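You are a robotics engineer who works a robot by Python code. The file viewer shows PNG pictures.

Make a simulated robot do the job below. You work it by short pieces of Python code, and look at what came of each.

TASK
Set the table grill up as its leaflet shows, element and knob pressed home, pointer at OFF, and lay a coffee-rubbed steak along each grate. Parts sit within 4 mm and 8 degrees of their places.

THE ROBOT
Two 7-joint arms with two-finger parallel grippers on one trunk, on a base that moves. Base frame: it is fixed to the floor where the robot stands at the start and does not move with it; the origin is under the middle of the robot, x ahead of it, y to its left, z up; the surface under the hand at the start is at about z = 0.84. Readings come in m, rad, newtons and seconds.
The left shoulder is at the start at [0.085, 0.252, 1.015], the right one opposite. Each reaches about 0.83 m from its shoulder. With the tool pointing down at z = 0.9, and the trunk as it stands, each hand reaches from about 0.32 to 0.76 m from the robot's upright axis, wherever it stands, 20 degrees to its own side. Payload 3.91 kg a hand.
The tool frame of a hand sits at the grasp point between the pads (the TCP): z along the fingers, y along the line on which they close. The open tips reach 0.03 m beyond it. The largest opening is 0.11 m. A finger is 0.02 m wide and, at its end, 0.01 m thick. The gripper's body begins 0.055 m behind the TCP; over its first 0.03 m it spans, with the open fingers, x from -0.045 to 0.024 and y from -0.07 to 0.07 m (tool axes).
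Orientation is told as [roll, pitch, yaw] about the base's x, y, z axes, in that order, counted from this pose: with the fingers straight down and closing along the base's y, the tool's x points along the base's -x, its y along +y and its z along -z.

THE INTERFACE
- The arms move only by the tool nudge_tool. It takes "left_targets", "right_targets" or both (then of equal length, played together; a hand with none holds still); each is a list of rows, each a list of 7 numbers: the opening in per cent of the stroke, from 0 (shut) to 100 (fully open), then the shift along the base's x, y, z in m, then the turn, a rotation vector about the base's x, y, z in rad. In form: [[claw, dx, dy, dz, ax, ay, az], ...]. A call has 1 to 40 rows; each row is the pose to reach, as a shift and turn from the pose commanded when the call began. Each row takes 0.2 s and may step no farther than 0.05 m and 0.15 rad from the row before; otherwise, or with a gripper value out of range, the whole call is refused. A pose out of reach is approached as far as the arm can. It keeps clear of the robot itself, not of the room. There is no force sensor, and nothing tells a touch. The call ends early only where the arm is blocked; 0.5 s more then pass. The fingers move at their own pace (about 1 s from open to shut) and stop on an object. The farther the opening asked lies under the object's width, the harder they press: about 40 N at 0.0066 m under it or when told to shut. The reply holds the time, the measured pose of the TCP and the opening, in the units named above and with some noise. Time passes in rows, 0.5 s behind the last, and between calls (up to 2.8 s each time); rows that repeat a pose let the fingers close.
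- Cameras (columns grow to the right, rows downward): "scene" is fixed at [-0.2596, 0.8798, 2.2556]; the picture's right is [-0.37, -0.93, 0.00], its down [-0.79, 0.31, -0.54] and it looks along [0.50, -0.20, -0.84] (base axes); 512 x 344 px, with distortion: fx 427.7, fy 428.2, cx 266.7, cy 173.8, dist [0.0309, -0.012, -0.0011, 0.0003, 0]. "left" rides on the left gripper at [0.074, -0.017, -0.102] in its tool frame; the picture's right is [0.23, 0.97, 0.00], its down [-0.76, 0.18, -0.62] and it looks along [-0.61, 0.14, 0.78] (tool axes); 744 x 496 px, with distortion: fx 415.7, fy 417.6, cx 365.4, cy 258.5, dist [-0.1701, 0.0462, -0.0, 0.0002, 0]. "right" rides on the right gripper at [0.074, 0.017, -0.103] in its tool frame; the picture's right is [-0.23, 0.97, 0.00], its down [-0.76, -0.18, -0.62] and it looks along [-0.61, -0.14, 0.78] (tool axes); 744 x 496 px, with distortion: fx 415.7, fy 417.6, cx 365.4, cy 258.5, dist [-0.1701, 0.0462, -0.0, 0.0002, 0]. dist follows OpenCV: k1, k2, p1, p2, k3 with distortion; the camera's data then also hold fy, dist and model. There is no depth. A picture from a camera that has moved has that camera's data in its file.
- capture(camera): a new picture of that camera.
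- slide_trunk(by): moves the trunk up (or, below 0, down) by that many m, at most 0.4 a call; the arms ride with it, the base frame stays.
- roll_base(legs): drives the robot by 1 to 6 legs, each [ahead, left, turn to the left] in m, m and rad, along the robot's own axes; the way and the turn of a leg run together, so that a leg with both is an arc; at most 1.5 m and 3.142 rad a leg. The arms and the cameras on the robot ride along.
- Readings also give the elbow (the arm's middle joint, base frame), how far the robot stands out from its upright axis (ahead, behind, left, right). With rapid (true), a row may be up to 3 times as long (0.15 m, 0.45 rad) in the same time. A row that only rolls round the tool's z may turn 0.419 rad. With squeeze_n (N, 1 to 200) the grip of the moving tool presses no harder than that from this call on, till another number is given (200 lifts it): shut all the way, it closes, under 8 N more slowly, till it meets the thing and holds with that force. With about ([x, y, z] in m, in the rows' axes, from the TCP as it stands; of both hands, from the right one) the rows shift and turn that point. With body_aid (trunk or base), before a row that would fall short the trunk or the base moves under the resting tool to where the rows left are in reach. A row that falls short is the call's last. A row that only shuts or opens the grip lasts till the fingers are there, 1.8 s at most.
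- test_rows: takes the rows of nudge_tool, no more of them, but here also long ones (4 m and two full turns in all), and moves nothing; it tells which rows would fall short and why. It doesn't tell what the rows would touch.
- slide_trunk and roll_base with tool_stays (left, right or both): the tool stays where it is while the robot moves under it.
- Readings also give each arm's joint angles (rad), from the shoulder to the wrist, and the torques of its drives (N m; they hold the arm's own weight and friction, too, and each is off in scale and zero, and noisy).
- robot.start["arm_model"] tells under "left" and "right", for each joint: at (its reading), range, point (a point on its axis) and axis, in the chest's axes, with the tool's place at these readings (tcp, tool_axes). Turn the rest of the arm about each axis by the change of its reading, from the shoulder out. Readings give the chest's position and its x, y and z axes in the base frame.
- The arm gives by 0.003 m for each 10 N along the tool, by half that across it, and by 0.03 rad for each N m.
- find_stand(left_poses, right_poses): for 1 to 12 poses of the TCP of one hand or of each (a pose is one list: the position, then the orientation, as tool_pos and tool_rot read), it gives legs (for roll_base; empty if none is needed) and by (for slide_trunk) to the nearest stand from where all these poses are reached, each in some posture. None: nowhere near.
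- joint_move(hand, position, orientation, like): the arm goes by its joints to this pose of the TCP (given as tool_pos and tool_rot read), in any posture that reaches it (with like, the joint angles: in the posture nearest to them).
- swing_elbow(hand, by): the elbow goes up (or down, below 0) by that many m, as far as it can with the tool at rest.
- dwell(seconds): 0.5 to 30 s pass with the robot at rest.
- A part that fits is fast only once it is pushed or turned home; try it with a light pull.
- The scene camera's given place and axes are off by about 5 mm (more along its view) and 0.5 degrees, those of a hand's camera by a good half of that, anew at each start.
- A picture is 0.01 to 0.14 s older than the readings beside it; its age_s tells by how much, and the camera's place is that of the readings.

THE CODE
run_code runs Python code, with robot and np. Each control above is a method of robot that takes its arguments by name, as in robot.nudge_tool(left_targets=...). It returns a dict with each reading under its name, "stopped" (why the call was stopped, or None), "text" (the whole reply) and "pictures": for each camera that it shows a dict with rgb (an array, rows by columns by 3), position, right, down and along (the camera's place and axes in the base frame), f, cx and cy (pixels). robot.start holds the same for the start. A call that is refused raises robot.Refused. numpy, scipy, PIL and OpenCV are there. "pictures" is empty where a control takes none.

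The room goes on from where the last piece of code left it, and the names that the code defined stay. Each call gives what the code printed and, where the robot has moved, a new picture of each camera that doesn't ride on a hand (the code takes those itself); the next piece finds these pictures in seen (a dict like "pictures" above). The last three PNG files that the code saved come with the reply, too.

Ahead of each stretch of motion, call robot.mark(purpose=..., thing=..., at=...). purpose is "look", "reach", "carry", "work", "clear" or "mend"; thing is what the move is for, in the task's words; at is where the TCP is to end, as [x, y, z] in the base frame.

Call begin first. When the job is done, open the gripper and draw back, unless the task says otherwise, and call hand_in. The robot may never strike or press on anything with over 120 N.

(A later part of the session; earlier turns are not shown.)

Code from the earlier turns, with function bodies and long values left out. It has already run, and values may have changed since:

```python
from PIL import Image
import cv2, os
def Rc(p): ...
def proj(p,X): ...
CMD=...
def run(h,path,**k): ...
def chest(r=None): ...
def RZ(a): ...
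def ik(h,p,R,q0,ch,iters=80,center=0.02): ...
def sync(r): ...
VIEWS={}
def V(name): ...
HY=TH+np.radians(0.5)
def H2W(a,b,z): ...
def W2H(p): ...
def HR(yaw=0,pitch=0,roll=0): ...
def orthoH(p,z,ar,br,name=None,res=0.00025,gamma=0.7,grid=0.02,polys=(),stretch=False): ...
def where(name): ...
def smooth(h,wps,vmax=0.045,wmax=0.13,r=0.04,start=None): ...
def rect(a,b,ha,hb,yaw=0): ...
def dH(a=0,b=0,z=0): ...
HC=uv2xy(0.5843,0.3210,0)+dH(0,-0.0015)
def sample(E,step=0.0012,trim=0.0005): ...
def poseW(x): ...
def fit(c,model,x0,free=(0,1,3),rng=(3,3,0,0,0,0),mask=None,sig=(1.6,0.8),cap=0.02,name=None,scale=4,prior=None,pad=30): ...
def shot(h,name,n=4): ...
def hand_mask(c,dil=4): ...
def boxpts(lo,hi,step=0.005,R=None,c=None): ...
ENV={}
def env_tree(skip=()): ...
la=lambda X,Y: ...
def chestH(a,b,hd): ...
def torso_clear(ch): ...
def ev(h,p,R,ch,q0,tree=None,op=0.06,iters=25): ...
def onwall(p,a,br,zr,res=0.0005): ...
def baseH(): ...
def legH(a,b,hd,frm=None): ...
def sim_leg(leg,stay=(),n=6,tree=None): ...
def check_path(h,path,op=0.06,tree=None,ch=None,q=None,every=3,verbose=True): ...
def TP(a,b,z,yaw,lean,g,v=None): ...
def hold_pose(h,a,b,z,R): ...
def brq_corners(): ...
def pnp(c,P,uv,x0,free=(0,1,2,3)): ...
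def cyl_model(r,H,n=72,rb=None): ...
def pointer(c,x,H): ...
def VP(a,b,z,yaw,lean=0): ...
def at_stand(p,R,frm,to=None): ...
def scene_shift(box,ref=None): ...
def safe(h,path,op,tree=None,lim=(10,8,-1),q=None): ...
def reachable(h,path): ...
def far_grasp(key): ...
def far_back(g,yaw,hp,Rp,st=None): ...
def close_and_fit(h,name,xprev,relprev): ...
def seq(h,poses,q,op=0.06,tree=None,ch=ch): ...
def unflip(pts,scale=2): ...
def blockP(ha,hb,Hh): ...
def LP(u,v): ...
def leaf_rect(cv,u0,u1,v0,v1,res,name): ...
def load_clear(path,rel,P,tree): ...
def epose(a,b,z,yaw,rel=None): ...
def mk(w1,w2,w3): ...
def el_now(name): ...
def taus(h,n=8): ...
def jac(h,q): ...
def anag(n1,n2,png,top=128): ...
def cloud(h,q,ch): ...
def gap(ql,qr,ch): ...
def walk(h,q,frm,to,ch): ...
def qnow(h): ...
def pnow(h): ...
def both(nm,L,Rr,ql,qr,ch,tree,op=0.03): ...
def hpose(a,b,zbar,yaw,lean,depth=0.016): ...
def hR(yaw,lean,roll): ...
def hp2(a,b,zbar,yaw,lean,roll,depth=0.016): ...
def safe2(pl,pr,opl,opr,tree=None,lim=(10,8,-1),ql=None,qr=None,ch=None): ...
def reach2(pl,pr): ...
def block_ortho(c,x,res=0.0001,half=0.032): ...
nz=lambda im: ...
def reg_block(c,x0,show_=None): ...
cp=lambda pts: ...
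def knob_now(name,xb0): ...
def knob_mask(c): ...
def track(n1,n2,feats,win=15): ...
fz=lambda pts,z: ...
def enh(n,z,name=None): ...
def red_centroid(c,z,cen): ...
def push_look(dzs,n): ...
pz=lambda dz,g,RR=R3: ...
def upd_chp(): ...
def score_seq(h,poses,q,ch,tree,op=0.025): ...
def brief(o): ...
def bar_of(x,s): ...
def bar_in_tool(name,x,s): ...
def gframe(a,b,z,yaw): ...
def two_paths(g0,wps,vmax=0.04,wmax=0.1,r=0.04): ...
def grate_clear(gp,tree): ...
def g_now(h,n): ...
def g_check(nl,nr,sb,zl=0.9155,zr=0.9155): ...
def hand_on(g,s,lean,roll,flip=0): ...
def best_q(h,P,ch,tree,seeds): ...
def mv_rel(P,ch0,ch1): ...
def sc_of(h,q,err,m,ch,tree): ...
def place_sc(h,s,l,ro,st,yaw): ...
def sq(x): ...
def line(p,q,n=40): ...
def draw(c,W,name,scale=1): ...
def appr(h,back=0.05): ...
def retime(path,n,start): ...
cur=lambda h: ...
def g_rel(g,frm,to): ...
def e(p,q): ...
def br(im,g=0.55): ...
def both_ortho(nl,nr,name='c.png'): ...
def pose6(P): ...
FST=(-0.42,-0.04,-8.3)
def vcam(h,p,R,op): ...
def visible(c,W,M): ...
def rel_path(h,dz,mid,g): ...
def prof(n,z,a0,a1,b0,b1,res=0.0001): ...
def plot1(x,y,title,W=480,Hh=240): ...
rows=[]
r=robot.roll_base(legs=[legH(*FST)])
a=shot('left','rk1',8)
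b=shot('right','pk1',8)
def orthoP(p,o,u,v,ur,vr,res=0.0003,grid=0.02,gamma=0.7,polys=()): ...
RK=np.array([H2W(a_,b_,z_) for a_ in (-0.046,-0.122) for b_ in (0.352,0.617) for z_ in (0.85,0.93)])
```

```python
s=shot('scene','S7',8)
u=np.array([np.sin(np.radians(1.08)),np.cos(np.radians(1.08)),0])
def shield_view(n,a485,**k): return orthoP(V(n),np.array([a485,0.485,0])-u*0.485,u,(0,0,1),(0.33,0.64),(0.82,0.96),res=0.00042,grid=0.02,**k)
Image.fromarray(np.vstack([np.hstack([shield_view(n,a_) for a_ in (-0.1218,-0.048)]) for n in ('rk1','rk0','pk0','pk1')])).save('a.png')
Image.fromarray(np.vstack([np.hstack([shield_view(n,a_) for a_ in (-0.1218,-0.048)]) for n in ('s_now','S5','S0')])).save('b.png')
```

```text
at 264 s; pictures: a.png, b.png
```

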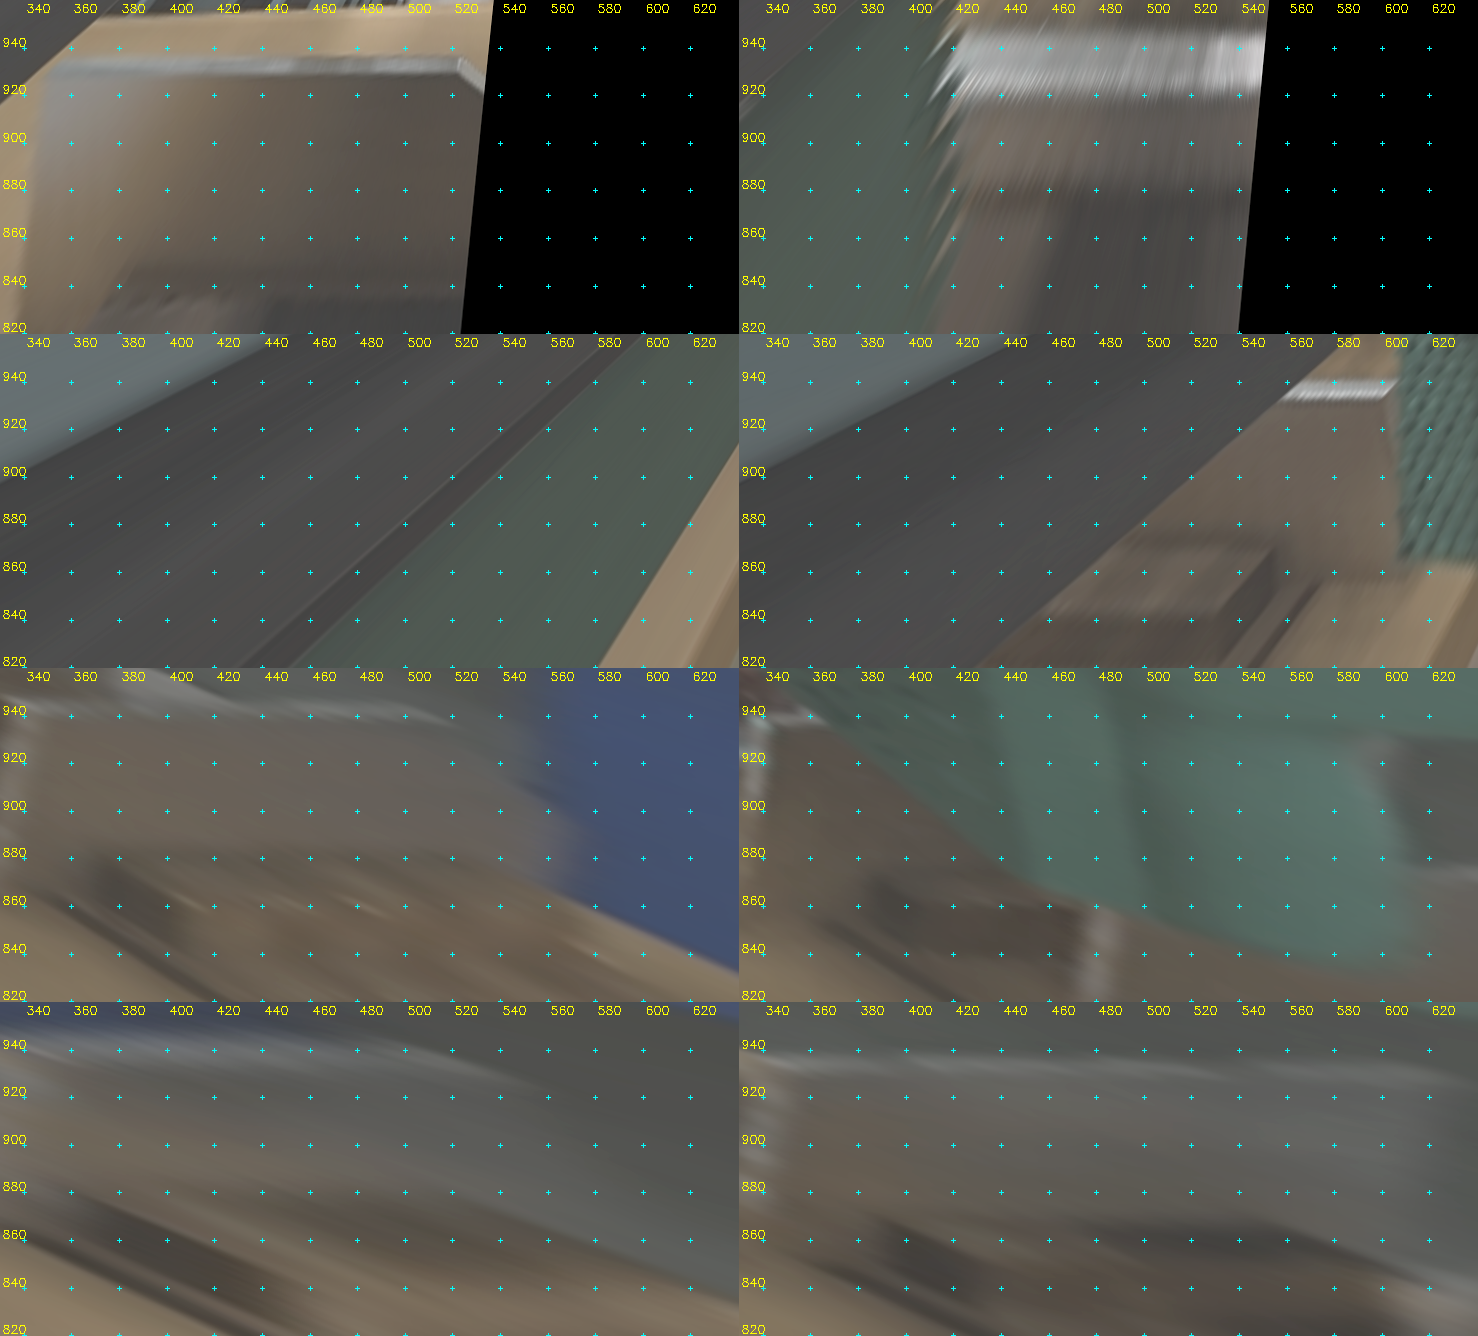

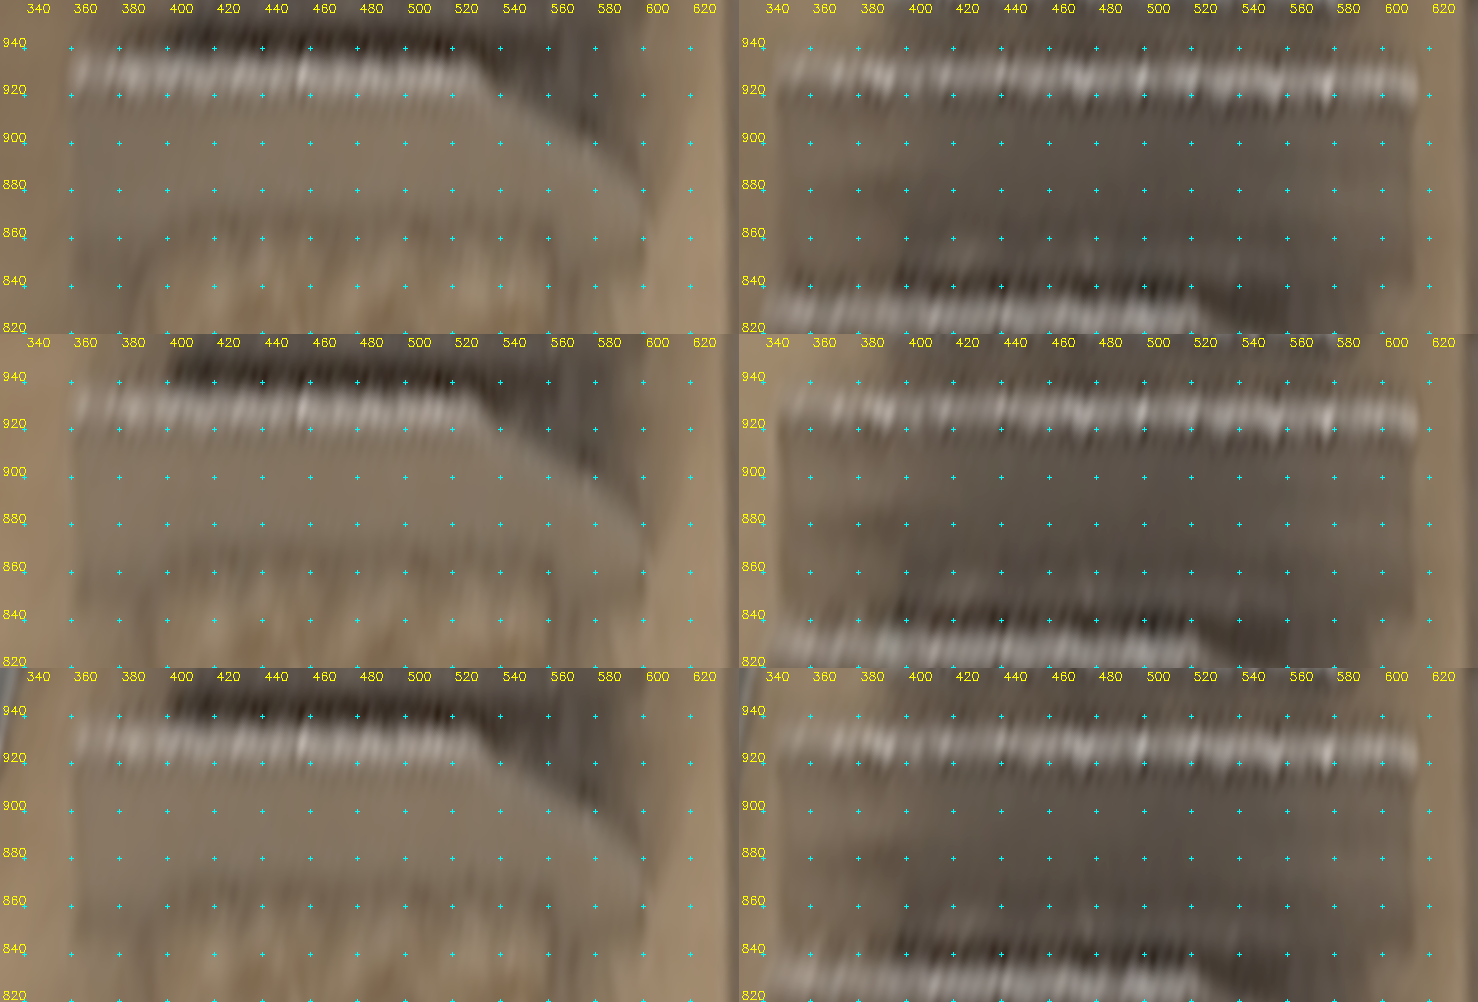

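```python
p,R=VP(-0.0482,0.477,0.930,-91.1); p=p-dH(-0.0004,-0.0003,0.0009)
path=smooth('left',[(p+np.array([0,0,0.05]),R,20,0.03),(p,R,20,0.02)],r=0.01)
if safe('left',path,0.023,tree=env_tree(('shields',))) and reachable('left',path):
    robot.mark(purpose='reach',thing='back shield',at=[float(x) for x in p])
    r=run('left',path); a=shot('left','rk2',8); where('rk2')
    Image.fromarray(cv2.resize(br(a['rgb'],0.7),None,fx=2,fy=2,interpolation=cv2.INTER_CUBIC)).save('a.png')
    Image.fromarray(np.vstack([orthoH(V('rk2'),z,(-0.135,-0.03),(0.40,0.56),None,res=0.00016,grid=0.01,gamma=0.7) for z in (0.933,0.937)])).save('b.png')
```

```text
safe {'arm': (163, 'steaks', 3), 'body': (109, 'steaks', 3), 'fing': (35, 'steaks', 3), 'self': 340, 'm': 0.34, 'err': 0}
left pos [0.2679 0.9189 0.928 ] rpy [ 0.002 -0.003 -1.275] w 0.0226 err mm [-0.3 -0.7 -1.1] deg [-0.13 -0.16  0.05]
   q [ 1.754  1.95  -1.272  2.072  1.672 -1.494 -1.307] tau [ 1.63  5.83  8.   -0.1   0.16 -0.07 -0.17]
rk2 tool(cam) H [-49.9 475.  931.3] rpy [  0.12  -0.06 -91.27] minus reading [-1.6 -1.8  3.3] minus cmd [-2.1 -2.3  2.2]
at 266 s; pictures: scene, a.png, b.png
```

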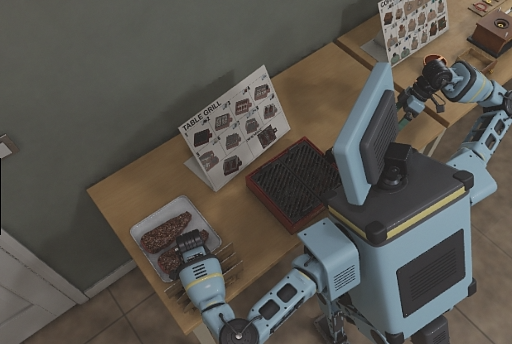

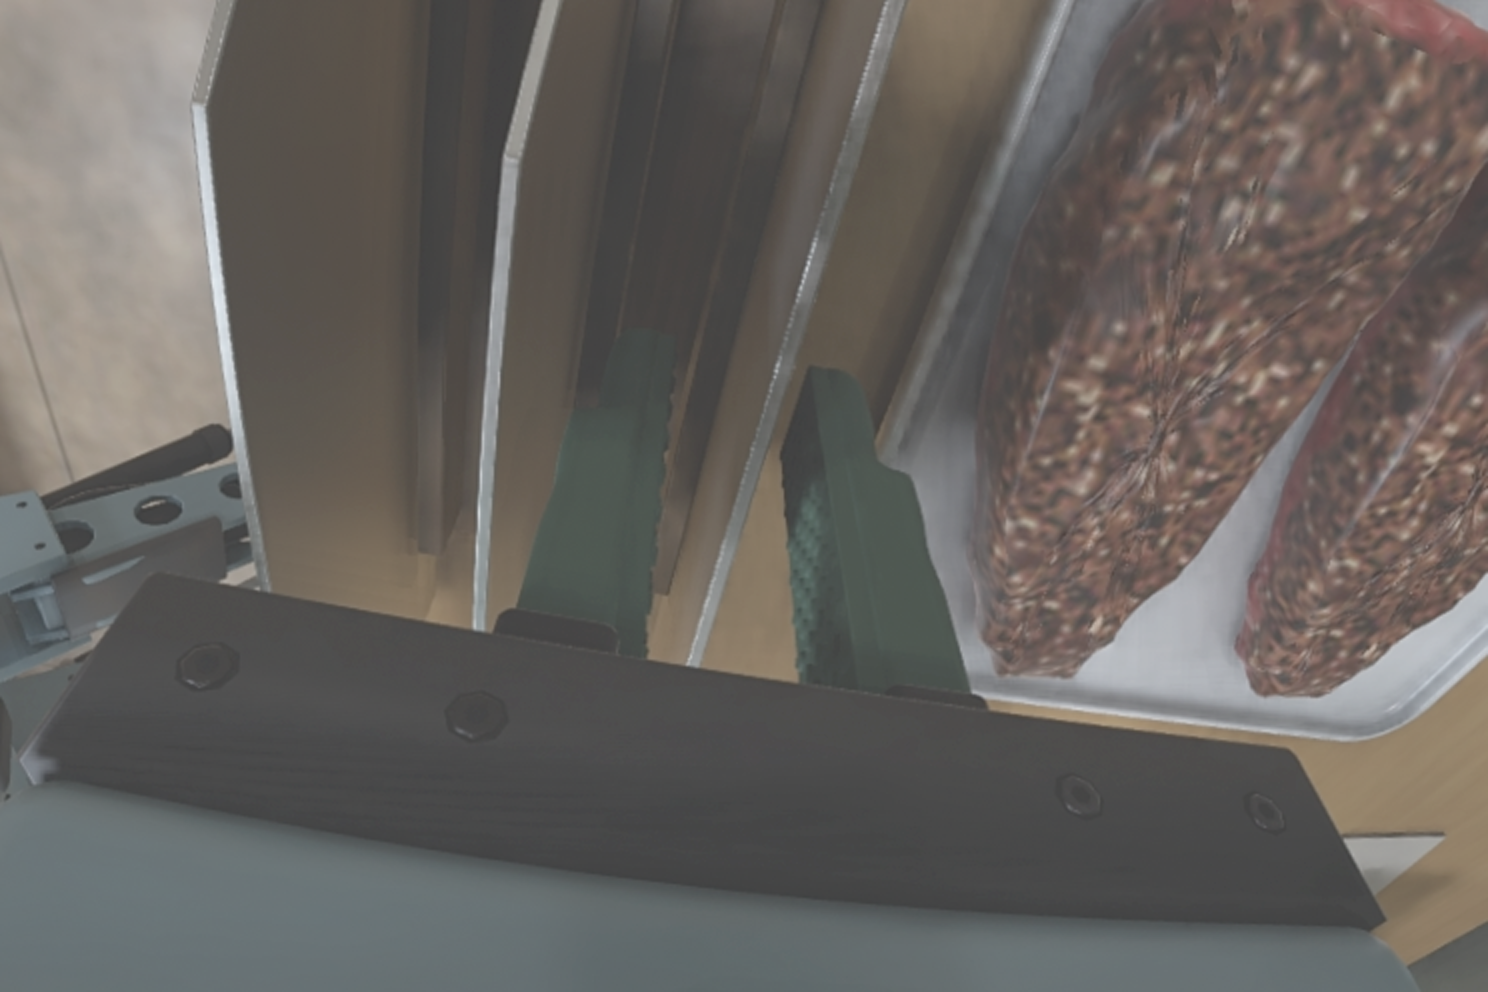

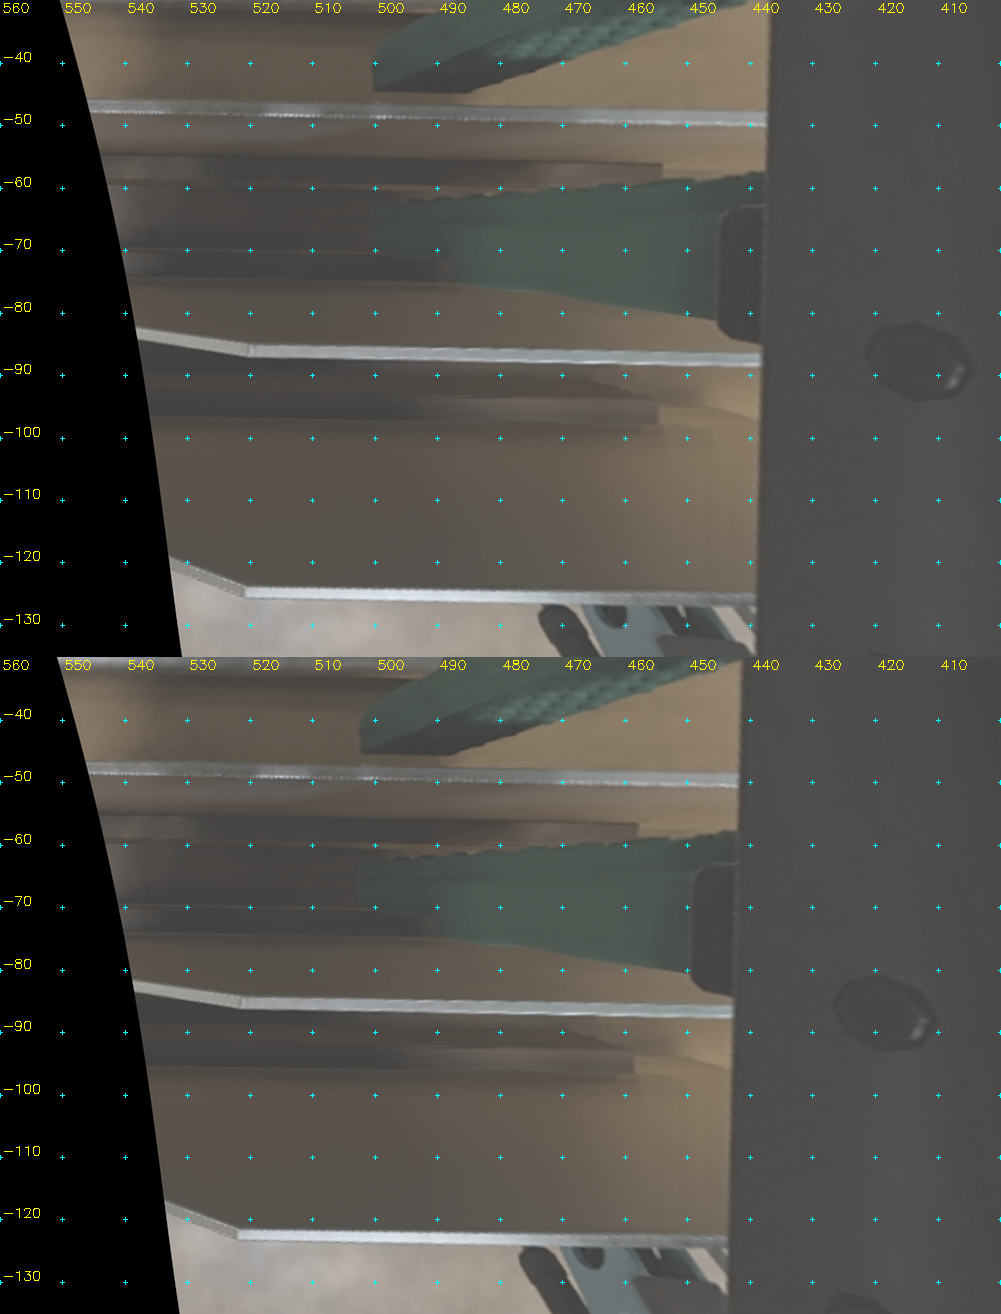

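```python
p=CMD['left']['p']+dH(0.0002,0.003,0); R=CMD['left']['R']
r=run('left',[(p,R,0)]*4,squeeze_n=200)
a=shot('left','rk3',6); where('rk3')
if r['left_gripper_width']>0.0005:
    robot.mark(purpose='carry',thing='back shield',at=[float(x) for x in H2W(0.1295,0,0.985)])
    path=smooth('left',[(p+np.array([0,0,0.04]),R,0,0.014)])
    r=run('left',path); b=shot('left','rk4',6); where('rk4')
    Image.fromarray(np.hstack([br(a['rgb'],0.7),br(b['rgb'],0.7)])).save('a.png')
    c=shot('right','pk2',6); Image.fromarray(cv2.resize(br(c['rgb'][40:260,520:744],0.7),None,fx=4,fy=4,interpolation=cv2.INTER_CUBIC)).save('b.png')
```

```text
left pos [0.2679 0.9212 0.9285] rpy [ 0.003 -0.002 -1.276] w 0.0016 err mm [ 0.4 -1.3 -0.6] deg [-0.06 -0.2  -0.01]
   q [ 1.801  1.943 -1.312  2.059  1.658 -1.51  -1.314] tau [ 1.38  4.66  8.25 -0.45  0.06  0.03 -0.15]
rk3 tool(cam) H [-48.7 479.4 930.8] rpy [ -0.06  -0.09 -91.27] minus reading [-1.   0.4  2.3] minus cmd [-1.1 -0.9  1.7]
left pos [0.267  0.9209 0.9675] rpy [ 0.001 -0.001 -1.277] w 0.0016 err mm [-0.5 -1.6 -1.6] deg [-0.04 -0.07 -0.07]
   q [ 1.813  1.944 -1.199  2.044  1.712 -1.623 -1.319] tau [ 1.88  3.94  8.54 -0.71  0.17 -0.15 -0.19]
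rk4 tool(cam) H [-48.8 480.6 970.7] rpy [  0.04  -0.14 -91.28] minus reading [-0.2  1.7  3.2] minus cmd [-1.2  0.3  1.6]
at 268 s; pictures: scene, a.png, b.png
```

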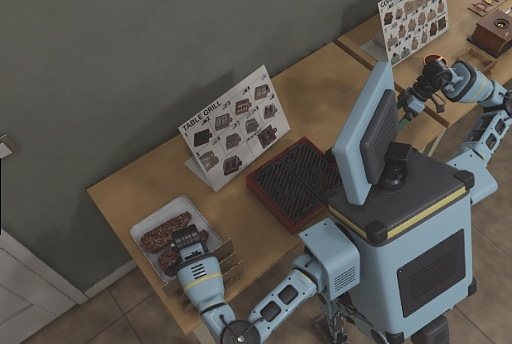

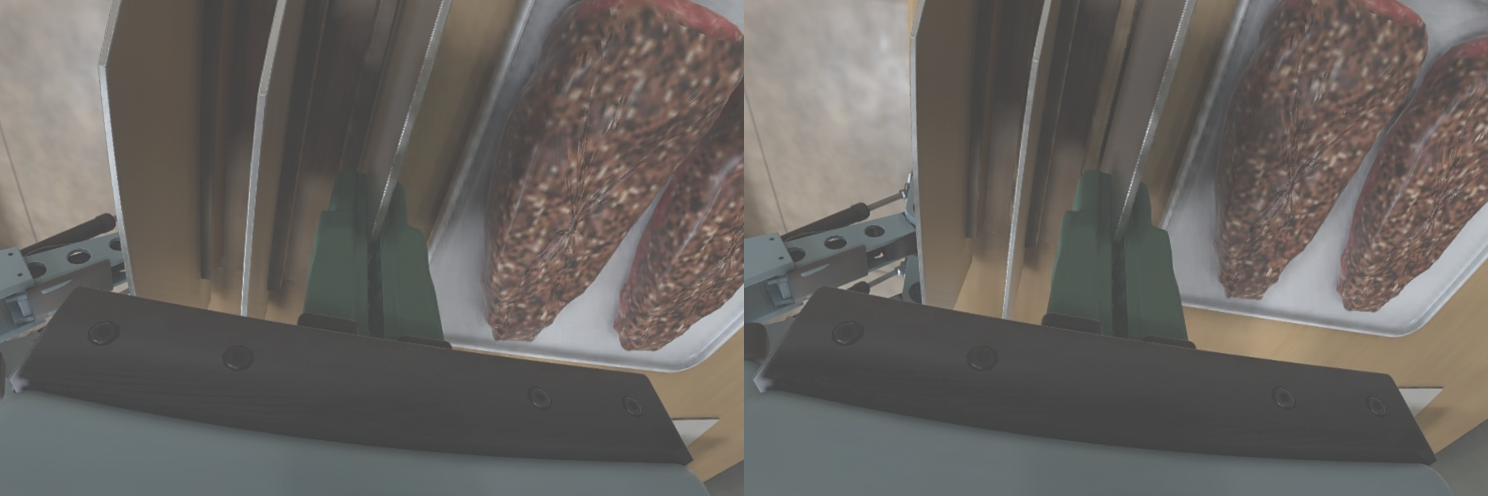

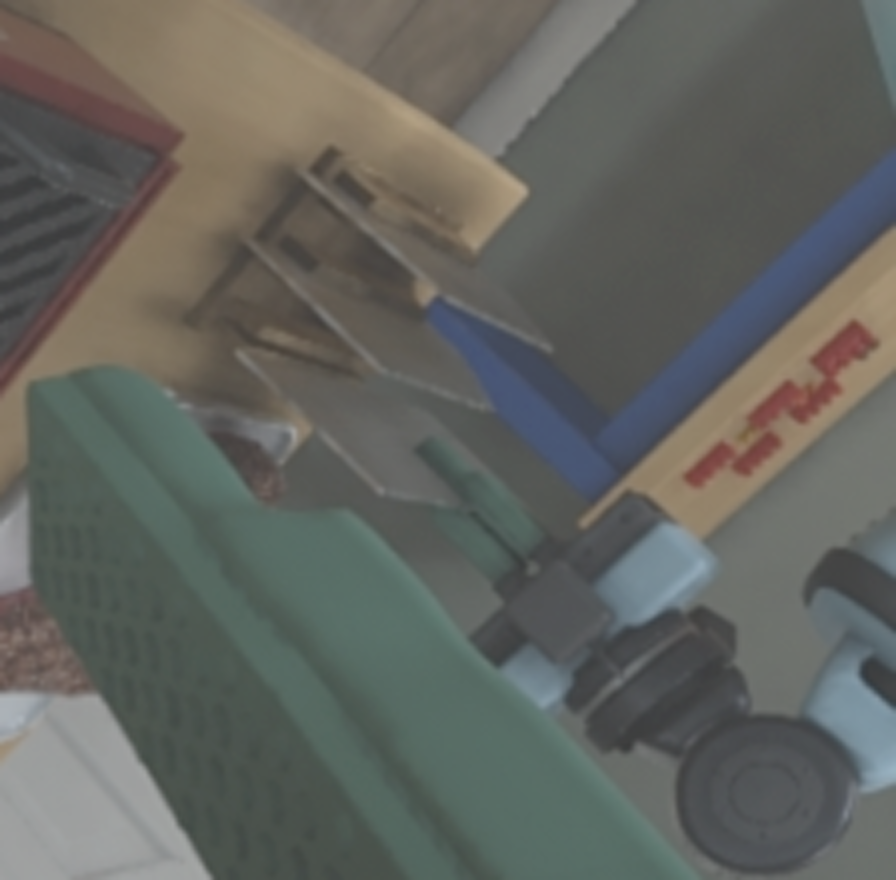

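```python
SH=boxpts((-0.134,-0.0015,-0.012),(0.134,0.0015,0.092),0.008)
ENV['shields']=boxpts((-0.127,0.355,0.84),(-0.082,0.60,0.943),0.008); ENV['rack']=boxpts((-0.14,0.39,0.84),(-0.03,0.57,0.876),0.01); TREE=env_tree()
off=dH(0.001,0,-0.0015)
path=smooth('left',[(H2W(-0.03,0.47,1.05)+off,None,0,0.035),(H2W(0.1295,0.0,1.06)+off,HR(-90),0,0.048),(H2W(0.1295,0.0,1.018)+off,HR(-90),0,0.02)],r=0.04)
print(len(path),load_clear(path[:-2],(np.zeros(3),np.eye(3)),SH,TREE))
if safe2(path,[],0.003,0.11) and reachable('left',path):
    r=run('left',path); a=shot('left','sb1',8); b=shot('right','sb1r',10); where('sb1')
    Image.fromarray(cv2.resize(br(a['rgb'],0.6),None,fx=2,fy=2,interpolation=cv2.INTER_CUBIC)).save('a.png')
    Image.fromarray(cv2.resize(br(b['rgb'][150:330,250:520],0.6),None,fx=5,fy=5,interpolation=cv2.INTER_CUBIC)).save('b.png')
```

```text
15 (np.float64(0.01975526196841906), np.str_('gL'), 12, array([0.128, 0.097, 0.96 ]))
NOT SAFE gap 299
   left {'arm': (100, 'shields', 5), 'body': (114, 'shields', 0), 'fing': (42, 'shields', 0), 'self': 185, 'm': 0.02, 'err': 15.4}
   right {'arm': (259, 'housing', 0), 'body': (287, 'block', 0), 'fing': (206, 'block', 0), 'self': 95, 'm': 0.25, 'err': 0}
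at 268 s; pictures: none, as the robot has not moved
```

```python
q=qnow('left'); ch=chest()
for i,(p,R,g) in enumerate(path):
    q,err,m,_=ik('left',p,R,q,ch,iters=22); print(i,np.round(W2H(p),3),round(err*1000,1),np.round(q,2))
print(reachable('left',path))
```

```text
0 [-0.04   0.476  1.002] 0.0 [ 1.72  1.91 -1.02  2.    1.77 -1.7  -1.3 ]
1 [-0.032  0.469  1.032] 0.0 [ 1.59  1.88 -0.82  1.97  1.82 -1.76 -1.28]
2 [-0.02   0.442  1.049] 0.0 [ 1.42  1.84 -0.6   1.98  1.85 -1.79 -1.19]
3 [-0.004  0.397  1.05 ] 0.0 [ 1.21  1.72 -0.33  2.03  1.84 -1.85 -1.02]
4 [0.011 0.353 1.051] 15.4 [ 1.65  1.46 -0.64  2.05  1.77 -1.99 -0.82]
5 [0.026 0.308 1.052] 6.6 [ 1.98  1.35 -0.98  2.06  1.79 -1.99 -0.68]
6 [0.041 0.263 1.053] 0.0 [ 2.18  1.24 -1.22  2.04  1.81 -1.95 -0.58]
7 [0.056 0.218 1.054] 0.0 [ 2.32  1.11 -1.4   2.    1.83 -1.87 -0.49]
8 [0.072 0.173 1.055] 0.0 [ 2.4   0.98 -1.51  1.94  1.85 -1.8  -0.43]
9 [0.087 0.129 1.056] 0.0 [ 2.44  0.84 -1.58  1.86  1.87 -1.75 -0.39]
10 [0.102 0.084 1.057] 0.0 [ 2.45  0.71 -1.61  1.75  1.88 -1.71 -0.36]
11 [0.117 0.039 1.058] 0.0 [ 2.45  0.57 -1.63  1.63  1.88 -1.68 -0.36]
12 [0.129 0.003 1.052] 0.0 [ 2.44  0.46 -1.65  1.52  1.88 -1.66 -0.36]
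13 [ 0.13  -0.     1.036] 0.0 [ 2.41  0.45 -1.66  1.53  1.86 -1.64 -0.35]
14 [ 0.13  -0.     1.016] 0.0 [ 2.38  0.46 -1.67  1.55  1.83 -1.61 -0.34]
True
at 268 s; pictures: scene
```

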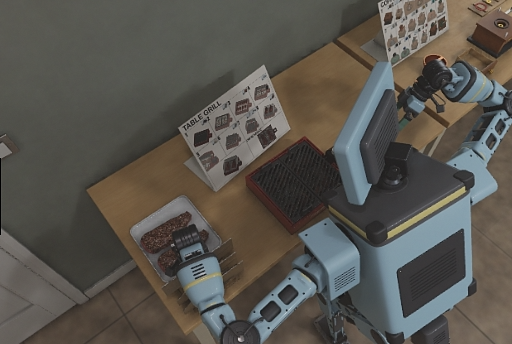

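```python
path=smooth('left',[(H2W(-0.01,0.48,1.03)+off,None,0,0.035),(H2W(0.085,0.33,1.055)+off,None,0,0.048),(H2W(0.1295,0.0,1.06)+off,HR(-90),0,0.048),(H2W(0.1295,0.0,1.018)+off,HR(-90),0,0.02)],r=0.05)
print(len(path),load_clear(path[:-2],(np.zeros(3),np.eye(3)),SH,TREE))
if safe2(path,[],0.003,0.11) and reachable('left',path):
    r=run('left',path); a=shot('left','sb1',8); b=shot('right','sb1r',10); where('sb1')
    Image.fromarray(cv2.resize(br(a['rgb'],0.6),None,fx=2,fy=2,interpolation=cv2.INTER_CUBIC)).save('a.png')
    Image.fromarray(cv2.resize(br(b['rgb'][150:330,250:520],0.6),None,fx=5,fy=5,interpolation=cv2.INTER_CUBIC)).save('b.png')
```

```text
15 (np.float64(0.0201037663796138), np.str_('gL'), 12, array([0.129, 0.097, 0.96 ]))
NOT SAFE gap 299
   left {'arm': (98, 'shields', 4), 'body': (110, 'shields', 0), 'fing': (48, 'shields', 0), 'self': 189, 'm': 0.02, 'err': 8.1}
   right {'arm': (259, 'housing', 0), 'body': (287, 'block', 0), 'fing': (206, 'block', 0), 'self': 95, 'm': 0.25, 'err': 0}
at 268 s; pictures: none, as the robot has not moved
```

```python
if reachable('left',path):
    r=run('left',path); a=shot('left','sb1',8); b=shot('right','sb1r',10); where('sb1')
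    Image.fromarray(cv2.resize(br(a['rgb'],0.6),None,fx=2,fy=2,interpolation=cv2.INTER_CUBIC)).save('a.png')
    Image.fromarray(cv2.resize(br(b['rgb'][150:330,250:520],0.6),None,fx=5,fy=5,interpolation=cv2.INTER_CUBIC)).save('b.png')
```

```text
left pos [0.5849 0.5195 1.0161] rpy [ 0.004  0.001 -1.259] w 0.0016 err mm [-0.4 -1.2 -0.4] deg [ 0.13 -0.2  -0.14]
   q [ 2.037  0.412 -1.171  1.557  1.508 -1.946 -0.3  ] tau [18.87  0.06  8.49  1.09  0.14 -0.12 -0.15]
sb1 tool(cam) H [ 129.4   -1.6 1018.4] rpy [  0.2    0.08 -90.11] minus reading [-0.3 -0.6  2.3] minus cmd [-1.1 -1.6  1.9]
at 271 s; pictures: scene, a.png, b.png
```

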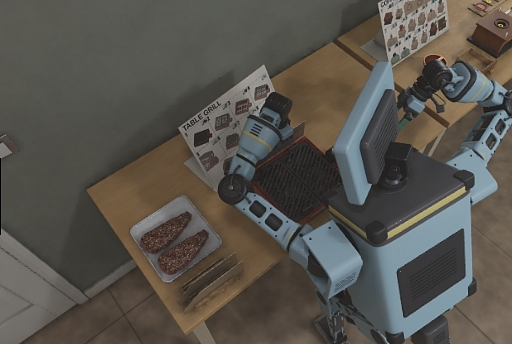

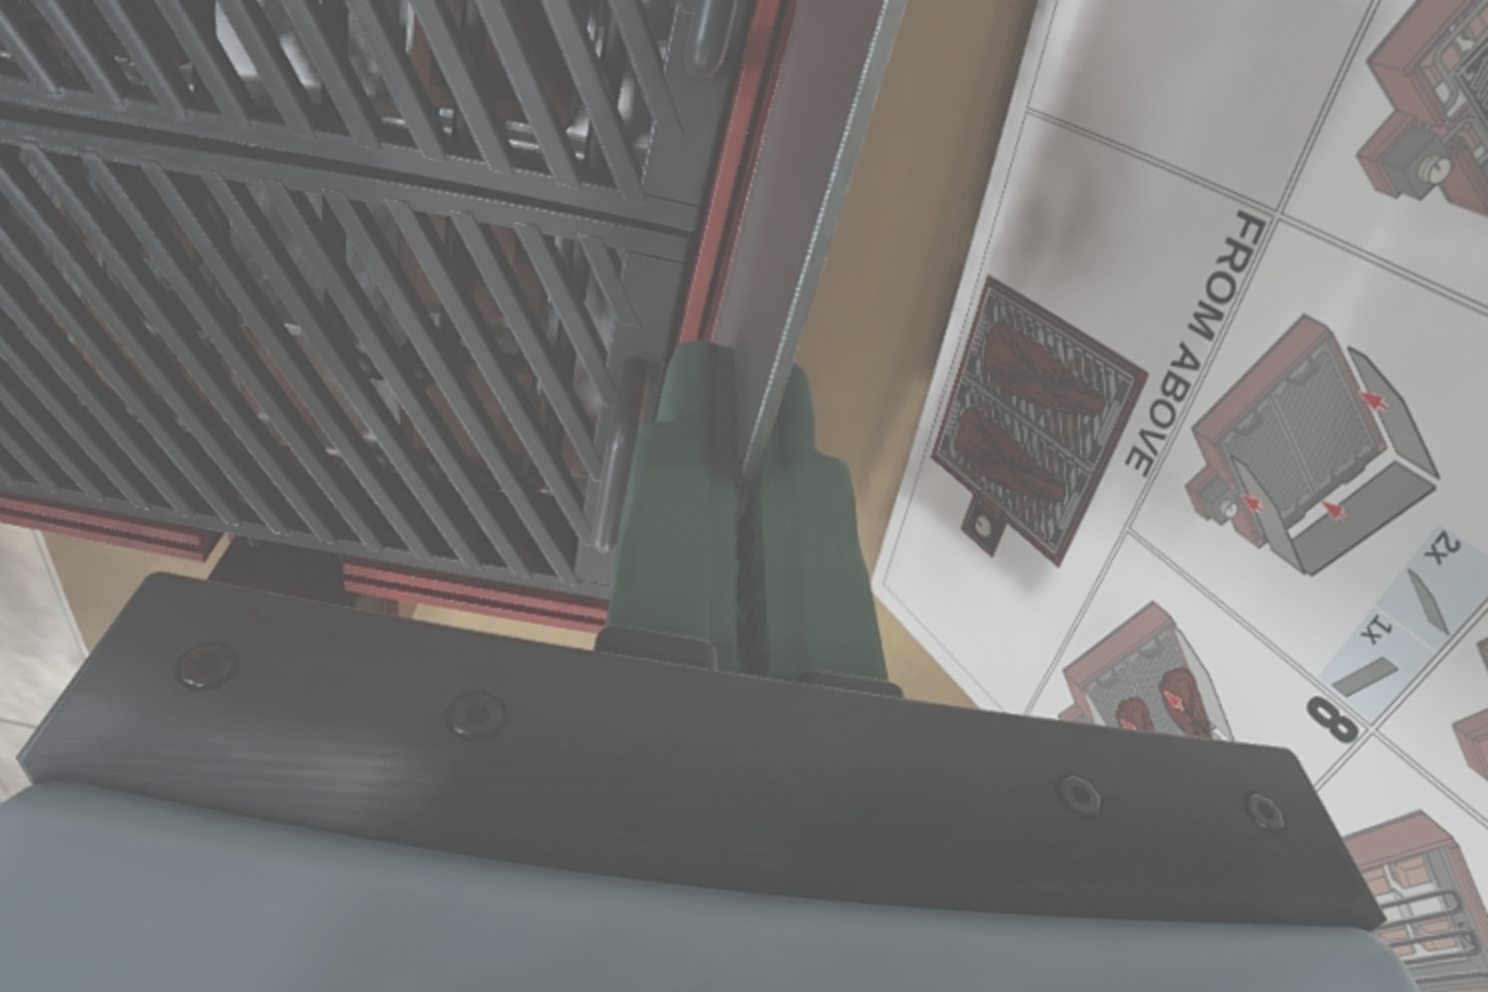

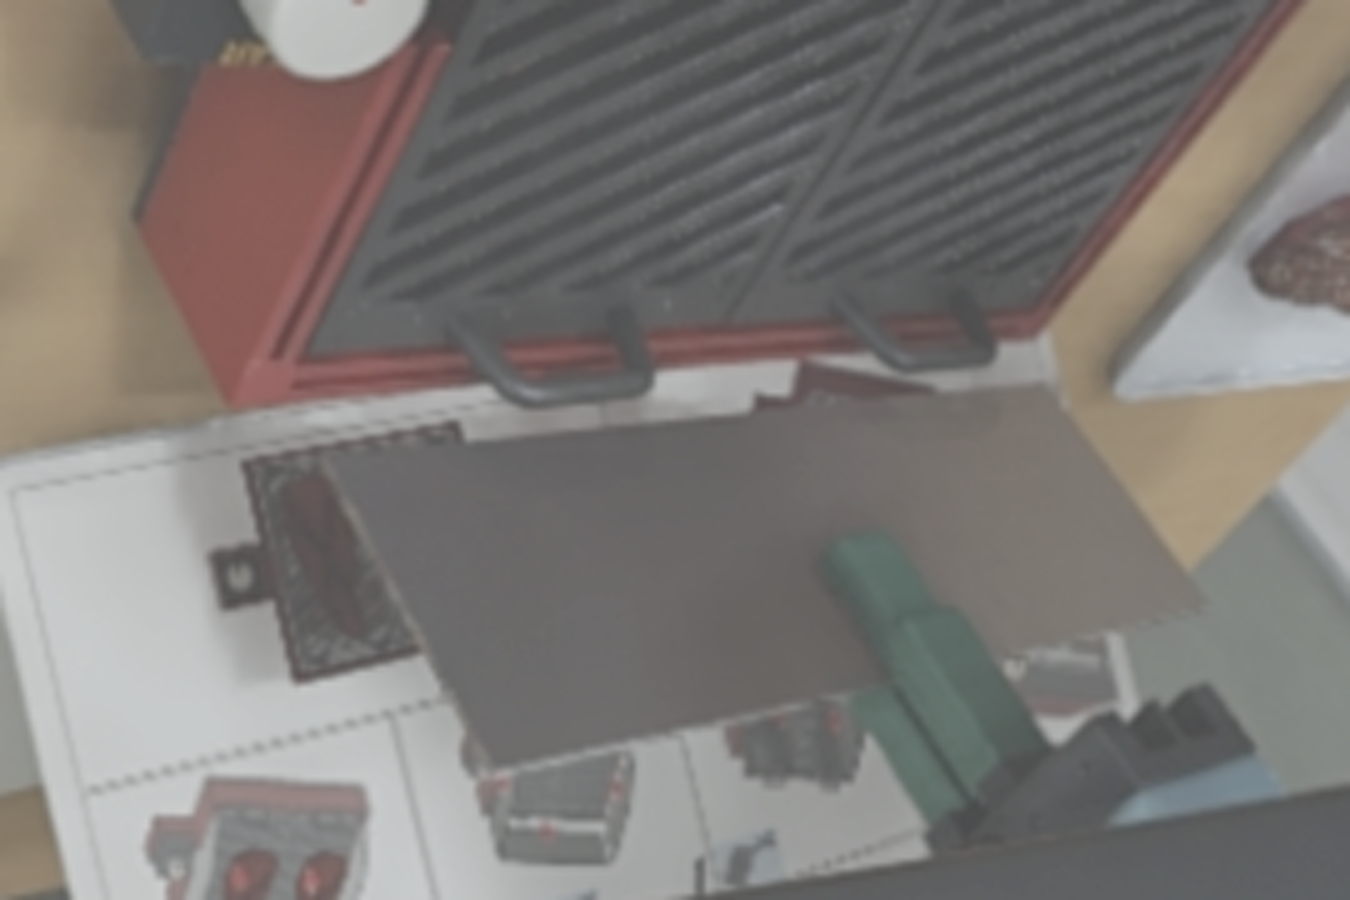

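```python
E=[]
for a_ in (136,131.45,127.55,123.5):
    for b0,b1 in ((-131,-100),(-30,20),(110,131)): e((a_,b0),(a_,b1))
for sg in (1,-1):
    for b_ in (147.5,142.95,139.05,135):
        if sg<0: e((-118,-b_),(-28,-b_)); e((28,-b_),(118,-b_))
        else: e((-118,b_),(118,b_))
e((-121,-130),(-121,-5)); e((-121,5),(-121,130))
for a_ in (-26,26): e((a_,-147),(a_,-135.5))
e((136,-147),(136,-131)); e((127.8,-133),(131.2,-133)); e((-119.5,-139.3),(-119.5,-142.7)); e((119.5,-139.3),(119.5,-142.7))
E.append((np.array([0.136,-0.1475,-0.002]),np.array([0.136,-0.1475,-0.07]),np.array([0,-1.,0]),np.array([0,-1.,0])))
RIM2=sample(E,step=0.0012)
x=fit(V('sb1r'),RIM2,[0,0,915.5,0],free=(0,1,2,3,4,5),rng=(3,3,0,0,0,0),name='a.png',scale=3,sig=(1.2,0.7)); print(np.round(x,2),fit.score)
def tie(c,x):
    """camera moved so that the housing seen at pose x is at its nominal pose"""
    t,R=poseW(x); t0,R0=poseW([0,0,915.5,0,0,0]); T=R0@R.T; c=dict(c); c['position']=t0+T@(c['position']-t)
    for k in ('right','down','along'): c[k]=T@c[k]
    return c
CR=tie(V('sb1r'),x)
def RV(n,k=10): 
    shot('right',n,k); c=dict(CR); c['rgb']=VIEWS[n]['rgb']; return c
orthoH(CR,0.9155,(-0.145,0.145),(-0.16,0.16),'b.png',res=0.0003,grid=0.02,gamma=0.55,polys=[rect(0.1295,0,0.002,0.133,0),rect(0,0.141,0.1195,0.002,0),rect(0,-0.141,0.1195,0.002,0)])
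Image.fromarray(orthoP(CR,(0.1284,0,0),(0,-1,0),(0,0,1),(-0.15,0.15),(0.90,1.04),res=0.0002,grid=0.01,gamma=0.6)).save('c.png')
```

```text
[ -1.93  -2.23 916.51   0.1    0.15   0.1 ] 0.9118408538947004
at 271 s; pictures: a.png, b.png, c.png
```

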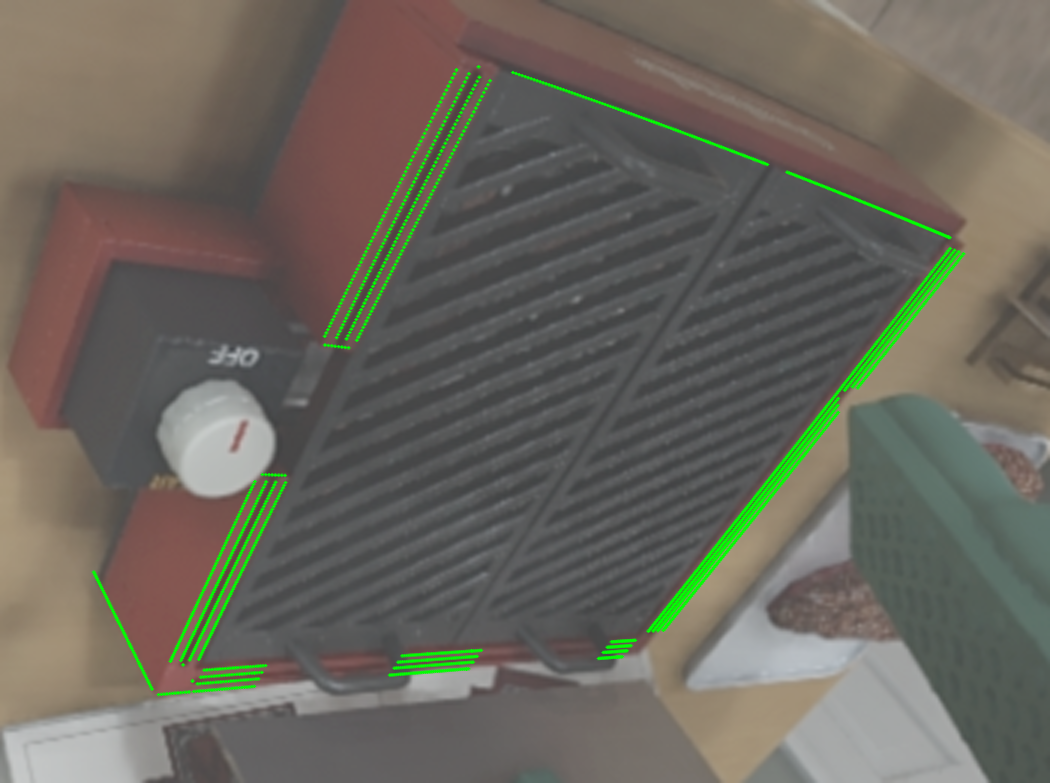

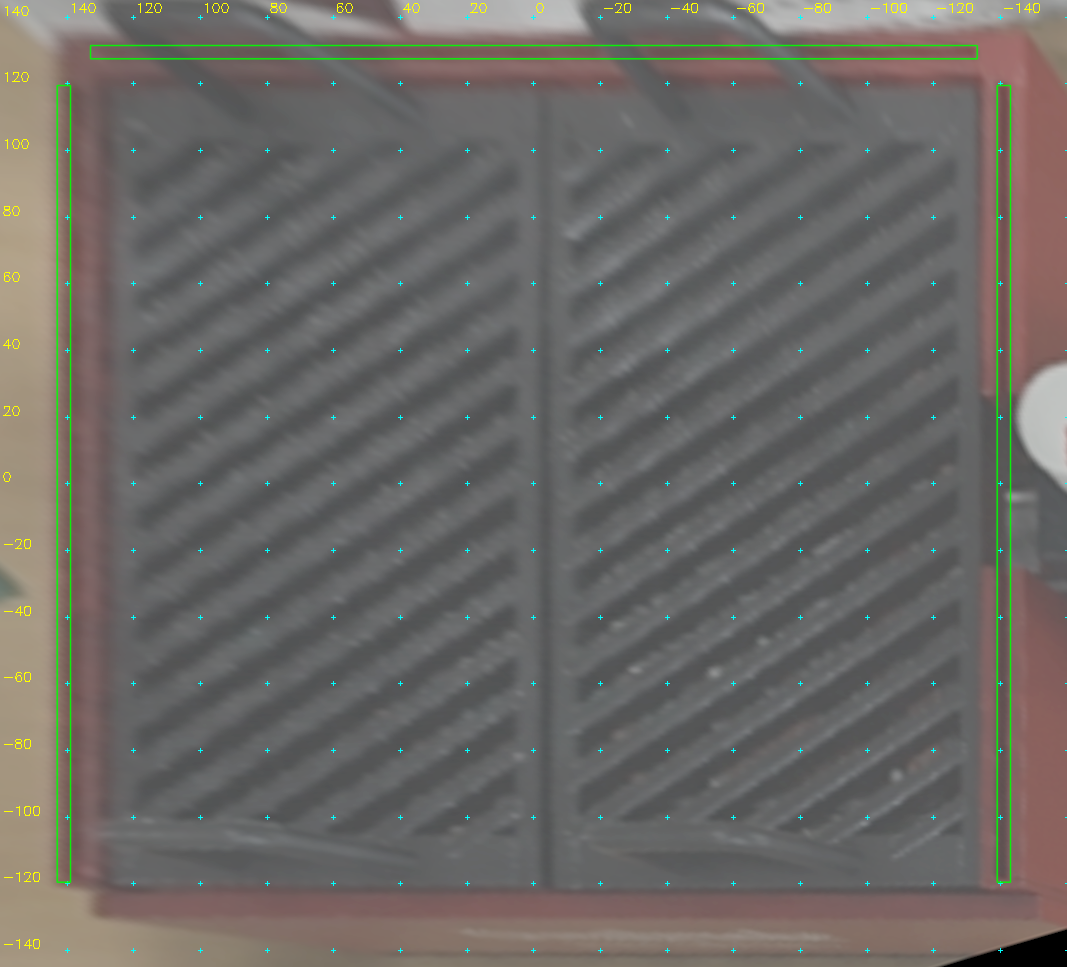

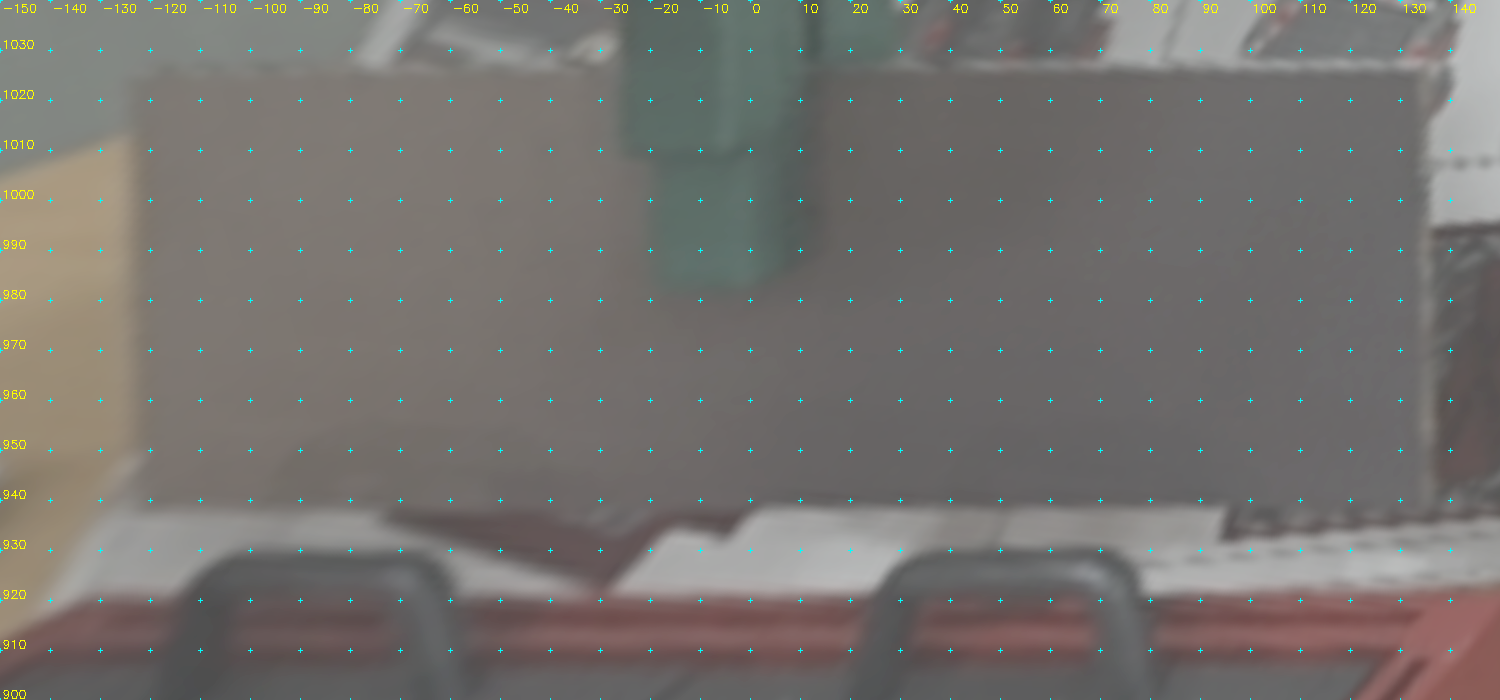

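```python
def lat(n,axis,c0,rng,z=0.9155,half=0.016,name='a.png',nseg=3):
    """profiles across a groove; axis 'a': across a at c0 for b in rng; axis 'b': across b at c0 for a in rng"""
    c=V(n); ims=[]; ed=np.linspace(rng[0],rng[1],nseg+1)
    for s0,s1 in zip(ed[:-1],ed[1:]):
        if axis=='a': im=orthoH(c,z,(c0-half,c0+half),(s0,s1),None,res=0.00005,grid=0,gamma=1).astype(float).mean(1)
        else: im=orthoH(c,z,(s0,s1),(c0-half,c0+half),None,res=0.00005,grid=0,gamma=1).astype(float).mean(0)
        ims.append(plot1(np.arange(c0+half,c0-half,-0.00005)*1000,im,'%s %d..%d'%(n,s0*1000,s1*1000),W=1280,Hh=250))
    if axis=='a': top=orthoH(c,z,(c0-half,c0+half),(rng[0]-0.015,rng[0]+0.0874),None,res=0.00008,grid=0.005,gamma=0.6)
    else: top=np.ascontiguousarray(np.rot90(orthoH(c,z,(rng[0]-0.015,rng[0]+0.0874),(c0-half,c0+half),None,res=0.00008,grid=0.005,gamma=0.6)))
    Image.fromarray(np.vstack([top[:,:1280]]+ims)).save(name); print('cam',np.round(W2H(c['position'])*1000,1))
lat('sb1','a',0.1295,(-0.015,0.045))
```

```text
cam [ 111.5   73.6 1120. ]
at 271 s; pictures: a.png
```

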